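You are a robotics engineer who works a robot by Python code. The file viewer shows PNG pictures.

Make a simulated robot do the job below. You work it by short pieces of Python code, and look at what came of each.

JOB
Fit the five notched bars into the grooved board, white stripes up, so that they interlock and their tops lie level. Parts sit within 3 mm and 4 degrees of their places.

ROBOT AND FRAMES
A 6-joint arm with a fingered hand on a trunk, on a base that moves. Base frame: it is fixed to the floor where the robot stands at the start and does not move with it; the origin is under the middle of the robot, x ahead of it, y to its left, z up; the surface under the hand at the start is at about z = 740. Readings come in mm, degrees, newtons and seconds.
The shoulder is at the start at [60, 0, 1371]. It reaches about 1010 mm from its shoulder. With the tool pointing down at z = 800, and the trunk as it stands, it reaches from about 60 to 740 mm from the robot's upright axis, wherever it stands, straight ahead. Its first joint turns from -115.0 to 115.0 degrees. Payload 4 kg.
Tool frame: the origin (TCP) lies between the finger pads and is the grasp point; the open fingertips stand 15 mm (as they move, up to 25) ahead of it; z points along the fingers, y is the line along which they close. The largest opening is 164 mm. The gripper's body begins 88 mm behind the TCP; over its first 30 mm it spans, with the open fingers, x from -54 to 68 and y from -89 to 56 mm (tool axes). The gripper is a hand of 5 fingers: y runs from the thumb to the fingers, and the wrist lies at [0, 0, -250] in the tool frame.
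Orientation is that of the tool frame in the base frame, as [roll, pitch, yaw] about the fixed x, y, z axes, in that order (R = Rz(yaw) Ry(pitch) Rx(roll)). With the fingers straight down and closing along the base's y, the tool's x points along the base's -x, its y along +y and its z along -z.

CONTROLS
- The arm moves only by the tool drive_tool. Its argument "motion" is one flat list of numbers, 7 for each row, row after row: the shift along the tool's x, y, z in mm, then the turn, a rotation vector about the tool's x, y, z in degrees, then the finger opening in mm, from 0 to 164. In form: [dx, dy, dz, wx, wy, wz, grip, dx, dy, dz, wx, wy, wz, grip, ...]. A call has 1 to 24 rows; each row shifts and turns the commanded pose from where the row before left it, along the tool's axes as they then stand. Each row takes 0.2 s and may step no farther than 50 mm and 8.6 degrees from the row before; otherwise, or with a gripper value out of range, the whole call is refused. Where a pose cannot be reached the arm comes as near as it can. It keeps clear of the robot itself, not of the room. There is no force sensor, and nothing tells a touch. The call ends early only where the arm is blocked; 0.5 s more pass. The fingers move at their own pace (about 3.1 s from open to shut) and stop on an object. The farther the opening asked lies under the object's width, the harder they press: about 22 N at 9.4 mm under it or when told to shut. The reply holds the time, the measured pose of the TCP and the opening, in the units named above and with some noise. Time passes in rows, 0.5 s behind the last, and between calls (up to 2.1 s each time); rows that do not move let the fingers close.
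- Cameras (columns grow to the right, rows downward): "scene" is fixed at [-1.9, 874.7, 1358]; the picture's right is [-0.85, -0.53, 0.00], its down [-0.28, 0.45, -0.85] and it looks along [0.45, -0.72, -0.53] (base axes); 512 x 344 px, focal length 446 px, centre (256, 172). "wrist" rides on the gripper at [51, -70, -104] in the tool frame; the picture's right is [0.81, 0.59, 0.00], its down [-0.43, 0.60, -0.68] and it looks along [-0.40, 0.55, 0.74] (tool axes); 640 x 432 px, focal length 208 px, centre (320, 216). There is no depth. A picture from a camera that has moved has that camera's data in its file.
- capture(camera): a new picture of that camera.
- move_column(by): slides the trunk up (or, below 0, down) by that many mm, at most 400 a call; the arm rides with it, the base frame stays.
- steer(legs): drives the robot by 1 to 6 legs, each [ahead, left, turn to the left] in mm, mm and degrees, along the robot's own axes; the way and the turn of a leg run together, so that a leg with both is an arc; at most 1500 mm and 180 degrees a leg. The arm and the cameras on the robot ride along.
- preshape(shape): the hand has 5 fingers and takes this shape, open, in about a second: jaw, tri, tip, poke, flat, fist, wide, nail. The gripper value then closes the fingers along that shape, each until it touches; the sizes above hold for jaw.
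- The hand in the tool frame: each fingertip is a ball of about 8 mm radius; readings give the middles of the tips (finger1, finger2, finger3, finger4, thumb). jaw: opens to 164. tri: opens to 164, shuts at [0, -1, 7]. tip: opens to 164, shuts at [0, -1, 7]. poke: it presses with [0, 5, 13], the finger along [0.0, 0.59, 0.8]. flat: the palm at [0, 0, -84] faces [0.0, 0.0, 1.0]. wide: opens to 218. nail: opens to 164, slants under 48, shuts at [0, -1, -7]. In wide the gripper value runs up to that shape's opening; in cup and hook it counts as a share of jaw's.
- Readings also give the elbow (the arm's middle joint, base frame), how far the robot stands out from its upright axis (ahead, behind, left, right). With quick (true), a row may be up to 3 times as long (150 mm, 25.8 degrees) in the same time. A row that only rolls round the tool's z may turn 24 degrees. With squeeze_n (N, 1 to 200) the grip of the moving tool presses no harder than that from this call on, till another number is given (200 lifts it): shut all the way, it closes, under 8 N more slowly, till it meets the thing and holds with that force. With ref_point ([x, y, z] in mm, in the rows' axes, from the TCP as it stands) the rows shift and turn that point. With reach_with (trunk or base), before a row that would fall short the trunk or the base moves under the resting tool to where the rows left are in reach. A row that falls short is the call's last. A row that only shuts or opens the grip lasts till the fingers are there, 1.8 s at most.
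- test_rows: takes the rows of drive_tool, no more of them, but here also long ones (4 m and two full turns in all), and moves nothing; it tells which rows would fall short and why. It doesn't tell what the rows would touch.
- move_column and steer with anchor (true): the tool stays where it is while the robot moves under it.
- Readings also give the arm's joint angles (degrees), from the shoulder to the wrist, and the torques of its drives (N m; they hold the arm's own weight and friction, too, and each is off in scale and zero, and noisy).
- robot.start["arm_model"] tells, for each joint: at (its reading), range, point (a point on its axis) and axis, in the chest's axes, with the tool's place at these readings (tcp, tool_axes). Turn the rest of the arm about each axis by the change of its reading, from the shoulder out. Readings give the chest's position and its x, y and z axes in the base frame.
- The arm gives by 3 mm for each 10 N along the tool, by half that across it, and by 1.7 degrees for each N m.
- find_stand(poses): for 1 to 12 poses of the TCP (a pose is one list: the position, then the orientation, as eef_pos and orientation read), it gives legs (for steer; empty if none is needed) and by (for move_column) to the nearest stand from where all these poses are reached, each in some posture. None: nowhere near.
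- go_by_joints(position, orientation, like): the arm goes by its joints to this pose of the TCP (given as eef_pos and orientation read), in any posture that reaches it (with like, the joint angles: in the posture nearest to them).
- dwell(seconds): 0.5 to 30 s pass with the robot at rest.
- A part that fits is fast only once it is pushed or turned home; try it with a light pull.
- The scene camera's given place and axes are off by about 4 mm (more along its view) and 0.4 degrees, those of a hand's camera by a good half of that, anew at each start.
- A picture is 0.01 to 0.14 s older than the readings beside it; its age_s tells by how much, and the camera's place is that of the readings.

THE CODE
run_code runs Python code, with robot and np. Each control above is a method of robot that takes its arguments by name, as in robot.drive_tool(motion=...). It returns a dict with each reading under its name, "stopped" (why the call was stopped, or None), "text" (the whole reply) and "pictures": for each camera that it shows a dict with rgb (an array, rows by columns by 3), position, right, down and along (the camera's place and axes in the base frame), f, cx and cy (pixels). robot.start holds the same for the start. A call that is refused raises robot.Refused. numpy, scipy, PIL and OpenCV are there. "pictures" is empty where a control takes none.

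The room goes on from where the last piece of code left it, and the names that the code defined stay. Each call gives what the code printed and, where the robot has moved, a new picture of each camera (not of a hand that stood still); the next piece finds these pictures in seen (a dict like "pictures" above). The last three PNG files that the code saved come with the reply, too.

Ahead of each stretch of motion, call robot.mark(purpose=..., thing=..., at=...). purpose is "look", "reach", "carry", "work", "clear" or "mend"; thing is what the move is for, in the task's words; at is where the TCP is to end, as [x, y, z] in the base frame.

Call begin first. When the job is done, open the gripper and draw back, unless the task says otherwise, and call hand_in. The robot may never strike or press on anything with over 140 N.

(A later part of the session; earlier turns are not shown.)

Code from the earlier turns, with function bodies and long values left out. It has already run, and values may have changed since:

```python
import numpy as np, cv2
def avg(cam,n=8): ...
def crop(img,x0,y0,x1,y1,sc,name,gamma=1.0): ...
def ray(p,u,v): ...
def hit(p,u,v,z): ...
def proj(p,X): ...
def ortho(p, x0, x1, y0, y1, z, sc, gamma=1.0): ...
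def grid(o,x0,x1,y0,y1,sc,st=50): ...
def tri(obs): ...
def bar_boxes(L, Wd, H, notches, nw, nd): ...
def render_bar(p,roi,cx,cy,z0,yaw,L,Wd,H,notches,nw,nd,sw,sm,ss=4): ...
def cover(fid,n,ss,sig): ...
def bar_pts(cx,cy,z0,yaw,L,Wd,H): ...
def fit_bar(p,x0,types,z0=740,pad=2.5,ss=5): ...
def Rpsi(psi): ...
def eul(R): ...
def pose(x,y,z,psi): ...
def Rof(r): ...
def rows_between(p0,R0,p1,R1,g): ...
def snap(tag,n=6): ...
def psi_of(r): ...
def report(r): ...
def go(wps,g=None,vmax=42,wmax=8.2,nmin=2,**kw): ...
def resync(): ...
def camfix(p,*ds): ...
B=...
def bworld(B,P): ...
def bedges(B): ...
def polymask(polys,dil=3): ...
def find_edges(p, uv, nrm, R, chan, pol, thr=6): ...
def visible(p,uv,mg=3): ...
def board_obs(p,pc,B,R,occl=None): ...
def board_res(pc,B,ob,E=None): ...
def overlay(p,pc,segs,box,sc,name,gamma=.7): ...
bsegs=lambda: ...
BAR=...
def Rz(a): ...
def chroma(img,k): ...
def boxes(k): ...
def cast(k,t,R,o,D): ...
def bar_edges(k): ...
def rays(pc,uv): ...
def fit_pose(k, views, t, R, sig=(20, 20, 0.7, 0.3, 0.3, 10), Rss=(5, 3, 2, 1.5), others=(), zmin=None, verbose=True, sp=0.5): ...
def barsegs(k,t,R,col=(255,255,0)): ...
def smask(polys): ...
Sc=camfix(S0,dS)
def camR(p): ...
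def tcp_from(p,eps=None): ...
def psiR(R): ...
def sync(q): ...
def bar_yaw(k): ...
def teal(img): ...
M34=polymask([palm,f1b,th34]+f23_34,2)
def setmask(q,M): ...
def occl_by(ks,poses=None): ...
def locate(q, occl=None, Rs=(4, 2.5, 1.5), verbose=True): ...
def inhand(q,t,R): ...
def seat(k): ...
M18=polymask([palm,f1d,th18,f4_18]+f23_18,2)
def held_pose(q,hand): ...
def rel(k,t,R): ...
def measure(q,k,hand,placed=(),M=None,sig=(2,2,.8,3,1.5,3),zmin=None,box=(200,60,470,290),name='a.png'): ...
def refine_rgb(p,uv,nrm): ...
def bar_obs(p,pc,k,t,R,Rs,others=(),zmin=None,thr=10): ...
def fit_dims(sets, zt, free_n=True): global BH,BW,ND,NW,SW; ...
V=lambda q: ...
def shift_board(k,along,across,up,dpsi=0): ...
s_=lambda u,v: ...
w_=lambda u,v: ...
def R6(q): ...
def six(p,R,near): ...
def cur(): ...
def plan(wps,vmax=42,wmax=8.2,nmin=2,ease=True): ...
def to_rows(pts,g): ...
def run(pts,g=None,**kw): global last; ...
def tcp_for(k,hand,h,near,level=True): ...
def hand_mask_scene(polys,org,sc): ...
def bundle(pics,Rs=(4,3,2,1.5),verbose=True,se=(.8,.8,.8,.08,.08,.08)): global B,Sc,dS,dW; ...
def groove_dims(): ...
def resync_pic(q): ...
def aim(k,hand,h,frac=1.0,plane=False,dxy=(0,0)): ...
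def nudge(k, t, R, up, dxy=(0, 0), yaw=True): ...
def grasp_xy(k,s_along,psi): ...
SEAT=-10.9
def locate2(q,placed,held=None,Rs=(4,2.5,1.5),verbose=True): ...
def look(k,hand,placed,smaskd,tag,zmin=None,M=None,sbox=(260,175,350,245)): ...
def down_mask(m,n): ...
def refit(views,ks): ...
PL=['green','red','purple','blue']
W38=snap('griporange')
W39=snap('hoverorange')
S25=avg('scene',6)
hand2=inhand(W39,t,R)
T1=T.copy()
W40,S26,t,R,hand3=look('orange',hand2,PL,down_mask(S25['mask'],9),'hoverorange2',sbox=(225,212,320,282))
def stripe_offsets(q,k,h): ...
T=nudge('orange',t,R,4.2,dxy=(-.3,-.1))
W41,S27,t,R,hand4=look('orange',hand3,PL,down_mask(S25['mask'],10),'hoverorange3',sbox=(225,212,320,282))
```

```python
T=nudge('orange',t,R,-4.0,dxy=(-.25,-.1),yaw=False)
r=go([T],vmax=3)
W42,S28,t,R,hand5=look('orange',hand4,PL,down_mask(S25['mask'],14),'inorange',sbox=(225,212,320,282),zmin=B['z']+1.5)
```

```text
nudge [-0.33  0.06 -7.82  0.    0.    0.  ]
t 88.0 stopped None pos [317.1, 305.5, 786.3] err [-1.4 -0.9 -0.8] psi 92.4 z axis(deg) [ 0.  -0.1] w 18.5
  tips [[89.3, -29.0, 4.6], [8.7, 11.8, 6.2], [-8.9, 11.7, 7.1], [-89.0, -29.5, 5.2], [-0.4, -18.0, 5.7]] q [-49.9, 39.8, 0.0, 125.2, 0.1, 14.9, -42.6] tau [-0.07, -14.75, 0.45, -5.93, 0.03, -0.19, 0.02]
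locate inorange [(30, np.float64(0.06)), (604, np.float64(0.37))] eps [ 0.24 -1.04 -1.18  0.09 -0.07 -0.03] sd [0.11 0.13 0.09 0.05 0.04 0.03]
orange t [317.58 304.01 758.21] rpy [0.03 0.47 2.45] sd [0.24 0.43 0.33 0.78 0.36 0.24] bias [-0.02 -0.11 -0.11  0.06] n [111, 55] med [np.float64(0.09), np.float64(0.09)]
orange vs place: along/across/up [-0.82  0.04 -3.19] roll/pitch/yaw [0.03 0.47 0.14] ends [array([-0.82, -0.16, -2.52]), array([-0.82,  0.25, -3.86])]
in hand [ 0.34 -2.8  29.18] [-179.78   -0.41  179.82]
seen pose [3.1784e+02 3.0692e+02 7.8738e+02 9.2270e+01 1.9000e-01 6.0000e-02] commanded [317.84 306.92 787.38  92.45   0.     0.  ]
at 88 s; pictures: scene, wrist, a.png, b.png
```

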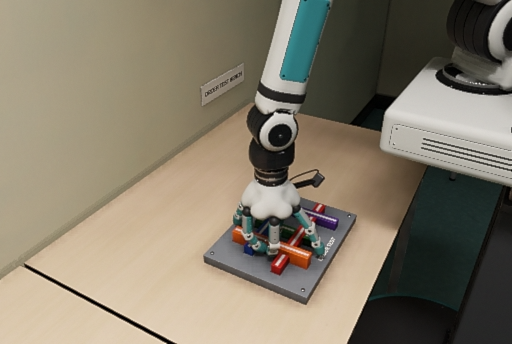

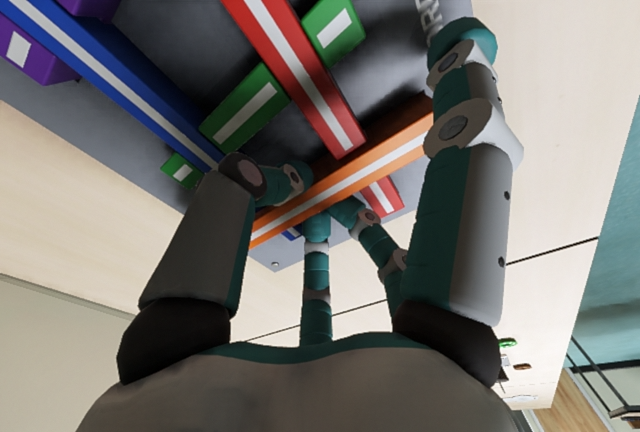

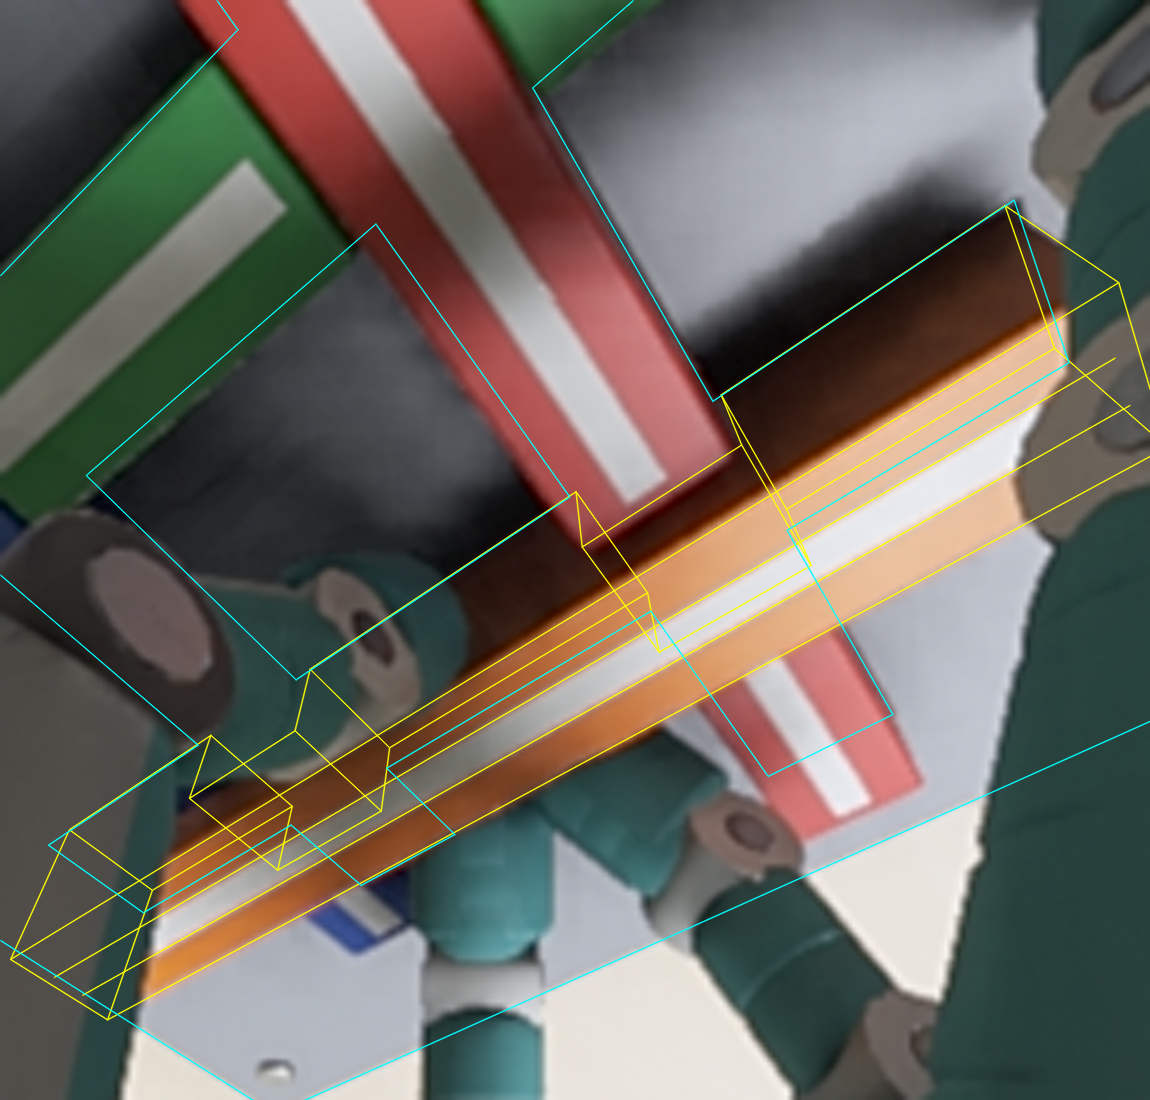

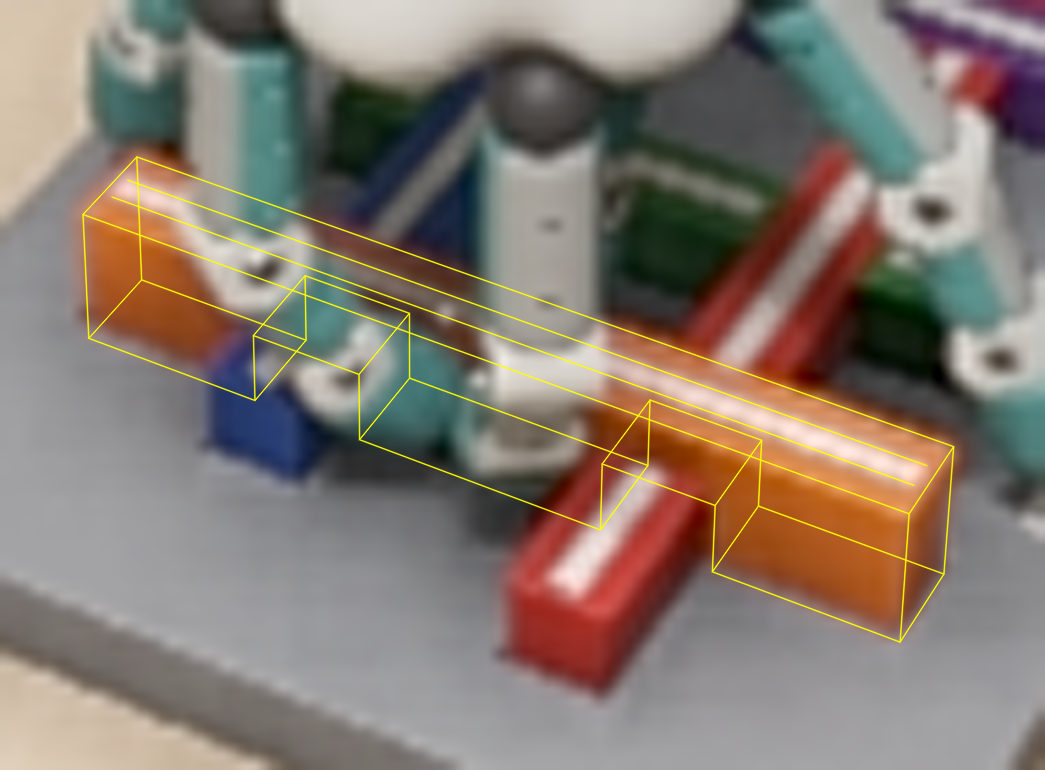

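```python
T=nudge('orange',t,R,-10.8,dxy=(-.3,0),yaw=False)
r=go([T],vmax=3.5)
W43,S29,t,R,hand6=look('orange',hand5,PL,down_mask(S25['mask'],17),'seatorange',sbox=(225,212,320,282),zmin=B['z']+1.5)
```

```text
nudge [ 0.52 -0.02 -7.61  0.    0.    0.  ]
t 89.2 stopped None pos [318.4, 305.6, 779.6] err [ 0.  -1.3 -0.2] psi 92.4 z axis(deg) [ 0.1 -0.1] w 19.0
  tips [[89.3, -29.0, 4.6], [8.7, 11.8, 6.2], [-8.9, 11.7, 7.1], [-89.0, -29.5, 5.2], [-0.4, -18.0, 5.7]] q [-49.7, 40.9, 0.0, 124.8, 0.2, 14.2, -42.7] tau [0.74, -14.96, 0.21, -5.27, 0.09, -0.07, -0.06]
locate seatorange [(26, np.float64(0.1)), (609, np.float64(0.36))] eps [ 1.34  0.58 -0.03 -0.01  0.06 -0.18] sd [0.1  0.13 0.09 0.05 0.04 0.04]
orange t [318.28 304.07 751.42] rpy [ 0.32 -0.36  2.55] sd [0.29 0.44 0.33 0.8  0.36 0.24] bias [-0.19 -0.1  -0.17  0.08] n [108, 50] med [np.float64(0.09), np.float64(0.09)]
orange vs place: along/across/up [-0.12  0.08 -9.98] roll/pitch/yaw [ 0.32 -0.36  0.24] ends [array([ -0.12,  -0.26, -10.49]), array([-0.13,  0.42, -9.47])]
in hand [-0.21 -2.72 29.13] [-179.54    0.36  179.93]
seen pose [3.1795e+02 3.0685e+02 7.8055e+02 9.2470e+01 1.4000e-01 0.0000e+00] commanded [317.95 306.85 780.55  92.45   0.     0.  ]
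at 89 s; pictures: scene, wrist, a.png, b.png
```

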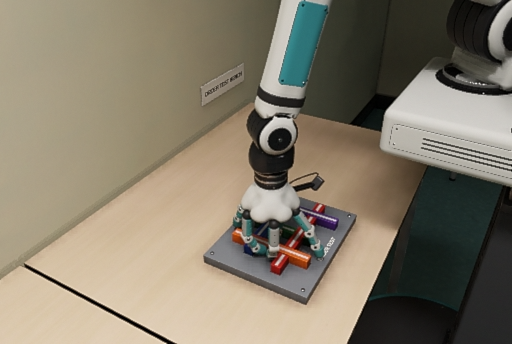

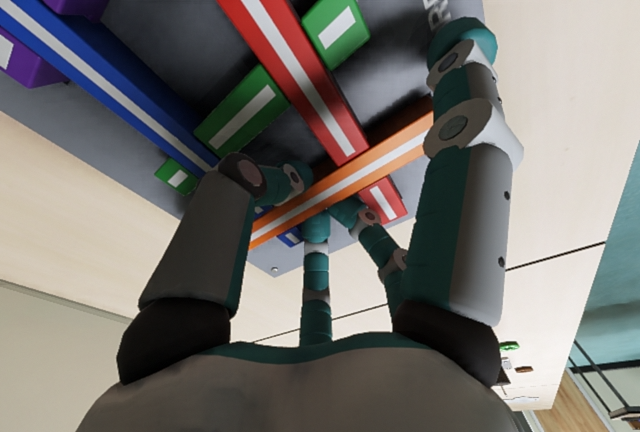

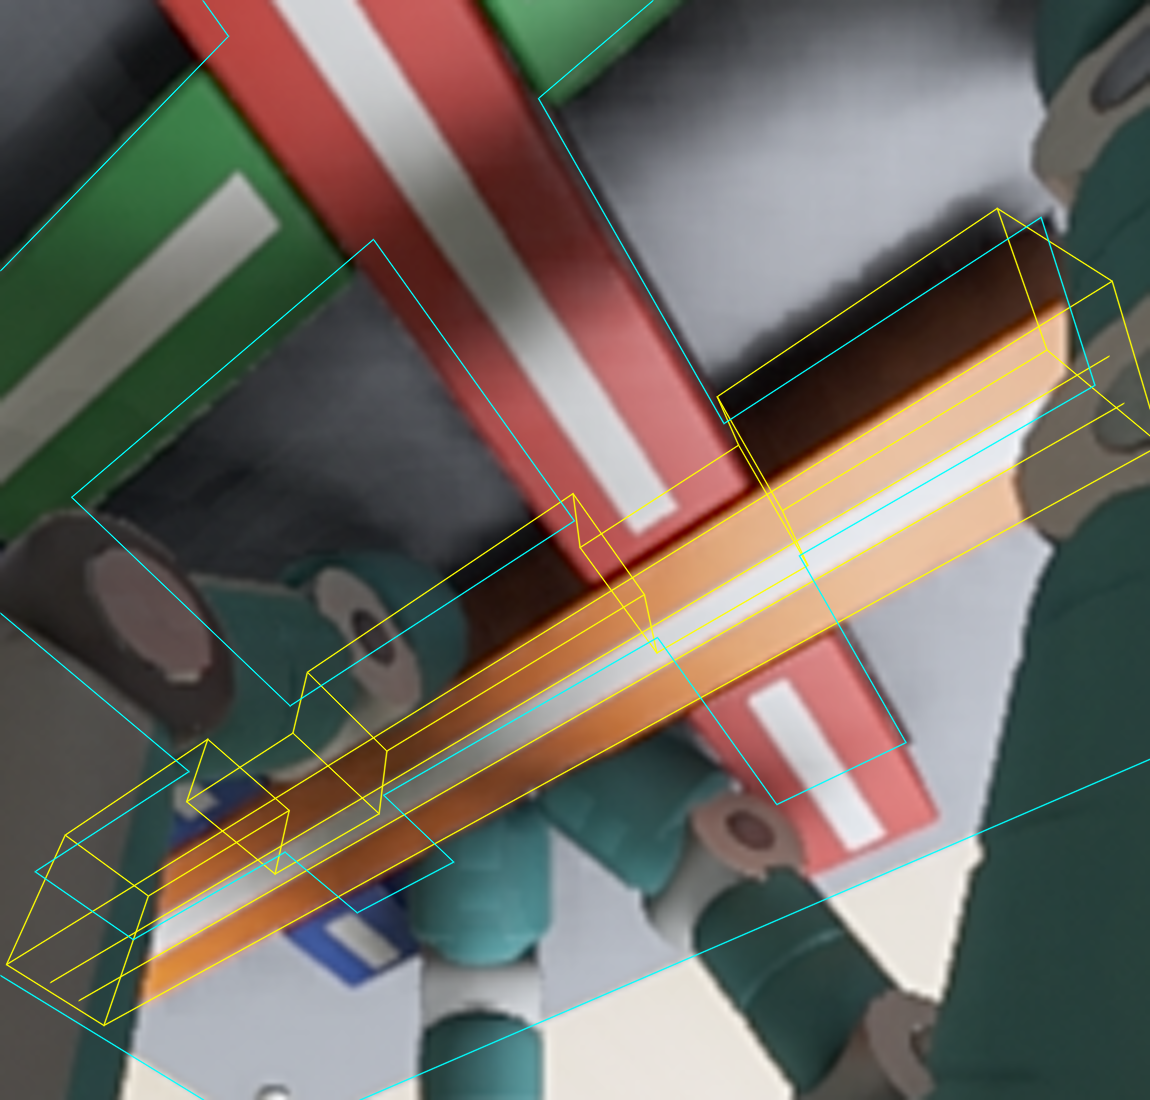

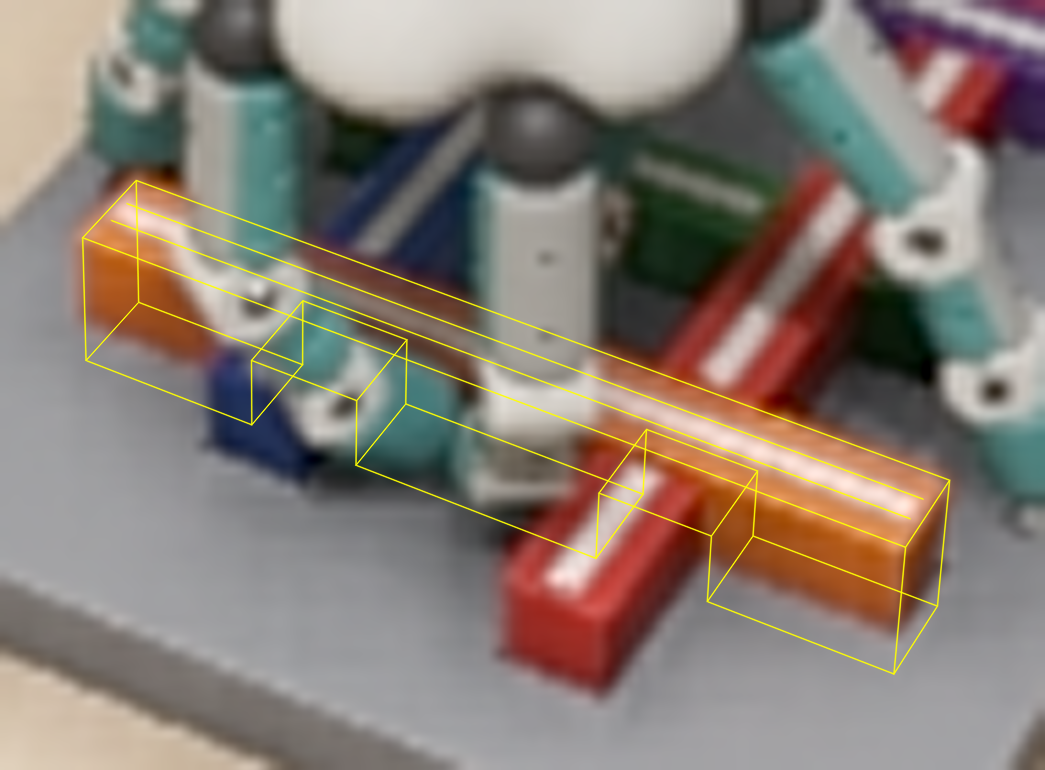

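```python
BAR['orange'].update(t=t,R=R)
c0=cur()
robot.mark(purpose='clear',thing='orange notched bar',at=[430,60,890])
up=c0.copy(); up[2]=815
pts=plan([up],vmax=16,nmin=3)
r=run(np.vstack([c0,pts]),g=[28]+[28]*(len(pts)-1)+[36])
W44=snap('leftorange')
r=go([(335,280,850,92,0,0),(430,60,890,91,0,0)],g=164,vmax=32)
W45=snap('end'); S30=avg('scene',10); S30['mask']=np.zeros((344,512),bool)
PL=['green','red','purple','blue','orange']
setmask(W44,M34|M18); W44['eps']=np.zeros(6); locate(W44,occl_by(PL))
for k_ in PL:
    c,y=seat(k_); a_,b_=fit_pose(k_,[(S30,Sc),V(W44)],c+[0,0,SEAT],Rz(y),sig=(2,2,3,2,2,2),Rss=(2.5,2,1.5),others=[j for j in PL if j!=k_],zmin=B['z']+1.5,verbose=False); rel(k_,a_,b_)
crop(S30['rgb'],195,180,365,310,7,'a.png',.8); crop(W44['rgb'],0,0,640,432,2,'b.png',.7)
```

```text
t 91.5 stopped None pos [318.4, 306.8, 813.5] err [ 0.4 -0.  -1.5] psi 92.4 z axis(deg) [ 0.1 -0.1] w 37.2
  tips [[112.6, -38.3, -10.7], [15.2, 21.0, 6.9], [-16.2, 20.9, 6.3], [-111.6, -36.7, -9.8], [-0.7, -26.1, 6.2]] q [-49.8, 35.4, 0.0, 126.5, 0.1, 18.0, -42.5] tau [0.27, -13.97, 0.33, -5.83, 0.12, 0.01, -0.09]
t 94.2 stopped None pos [430.5, 58.3, 888.5] err [ 0.5 -1.7 -1.5] psi 91.3 z axis(deg) [ 0.  -0.2] w 163.2
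  tips [[113.2, -36.0, -11.4], [52.9, 73.3, 7.4], [-52.8, 72.5, 7.3], [-111.6, -36.7, -9.8], [0.4, -90.0, 6.0]] q [-8.9, 21.3, 0.0, 133.0, 0.0, 25.6, -82.4] tau [-0.35, -11.89, 0.14, -7.61, -0.02, -0.08, -0.01]
locate leftorange n 28 med 0.06 eps [-1.01  0.58  0.01 -0.03 -0.07 -0.05] sd [0.37 0.3  0.44 0.07 0.07 0.07]
green vs place: along/across/up [ -0.79  -0.63 -10.73] roll/pitch/yaw [-1.54  0.27  0.25] ends [array([ -0.79,  -0.91, -10.43]), array([ -0.79,  -0.34, -11.03])]
red vs place: along/across/up [  1.11   0.66 -10.2 ] roll/pitch/yaw [ 2.15  0.43 -0.01] ends [array([ 1.11,  0.67, -9.39]), array([  1.1 ,   0.65, -11.01])]
purple vs place: along/across/up [ -1.19   0.45 -10.73] roll/pitch/yaw [ 0.56 -0.44  0.35] ends [array([ -1.19,  -0.02, -11.31]), array([ -1.19,   0.92, -10.14])]
blue vs place: along/across/up [  0.13   0.13 -11.28] roll/pitch/yaw [0.25 0.08 0.08] ends [array([  0.13,  -0.  , -11.14]), array([  0.13,   0.26, -11.41])]
orange vs place: along/across/up [ -0.28  -0.55 -10.85] roll/pitch/yaw [-0.66 -0.01 -0.04] ends [array([ -0.28,  -0.5 , -10.87]), array([ -0.28,  -0.6 , -10.83])]
at 94 s; pictures: scene, wrist, a.png, b.png
```

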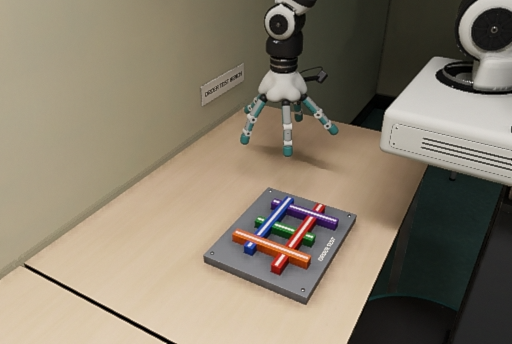

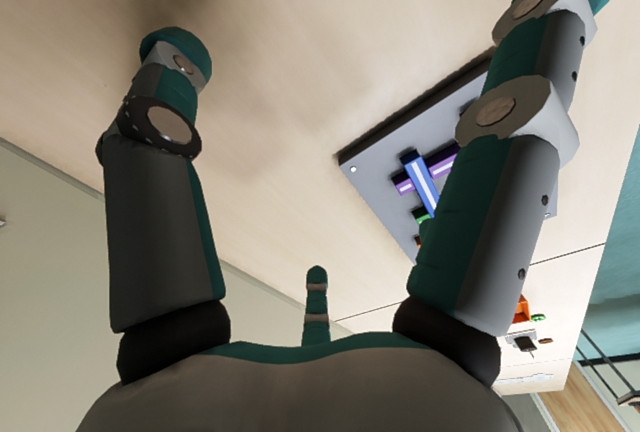

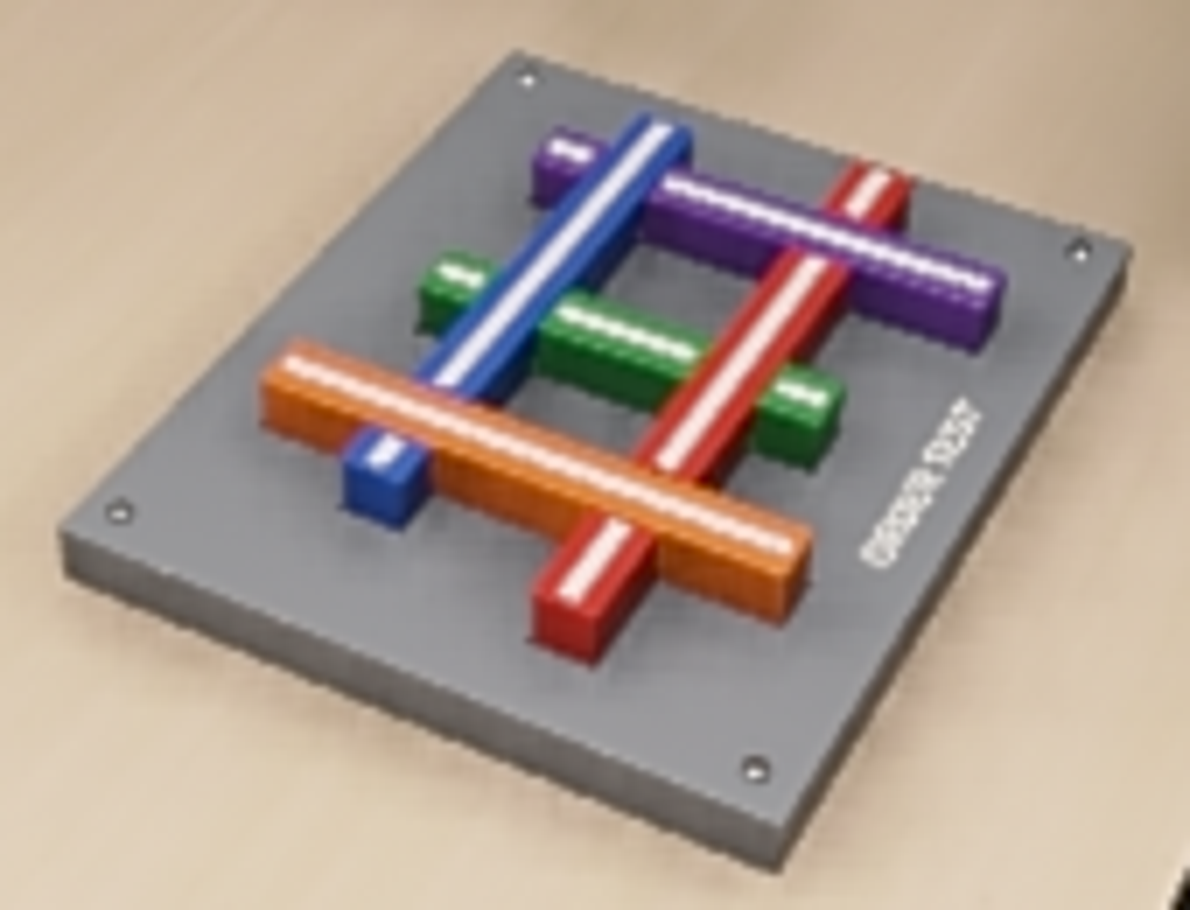

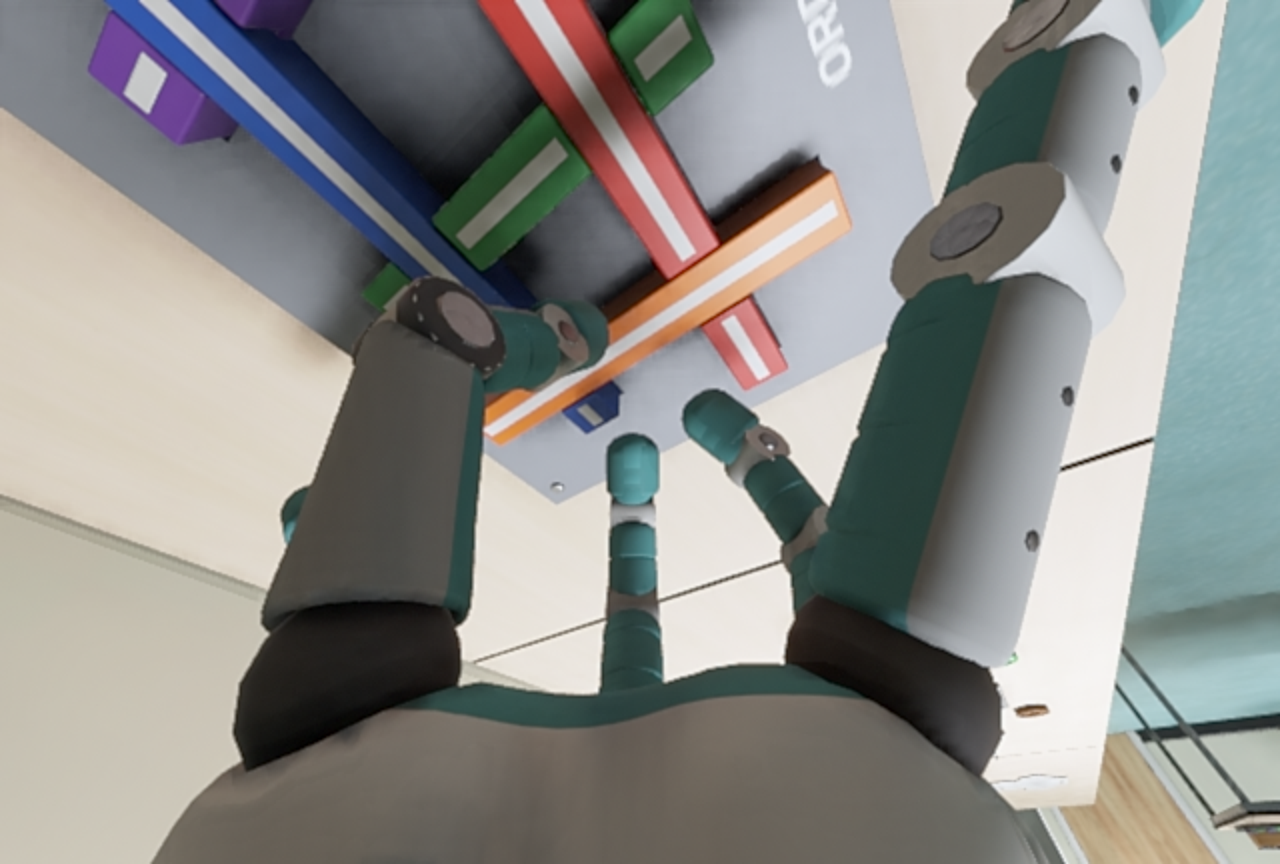

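Request:
hand_in()

```text
Handed in.
```

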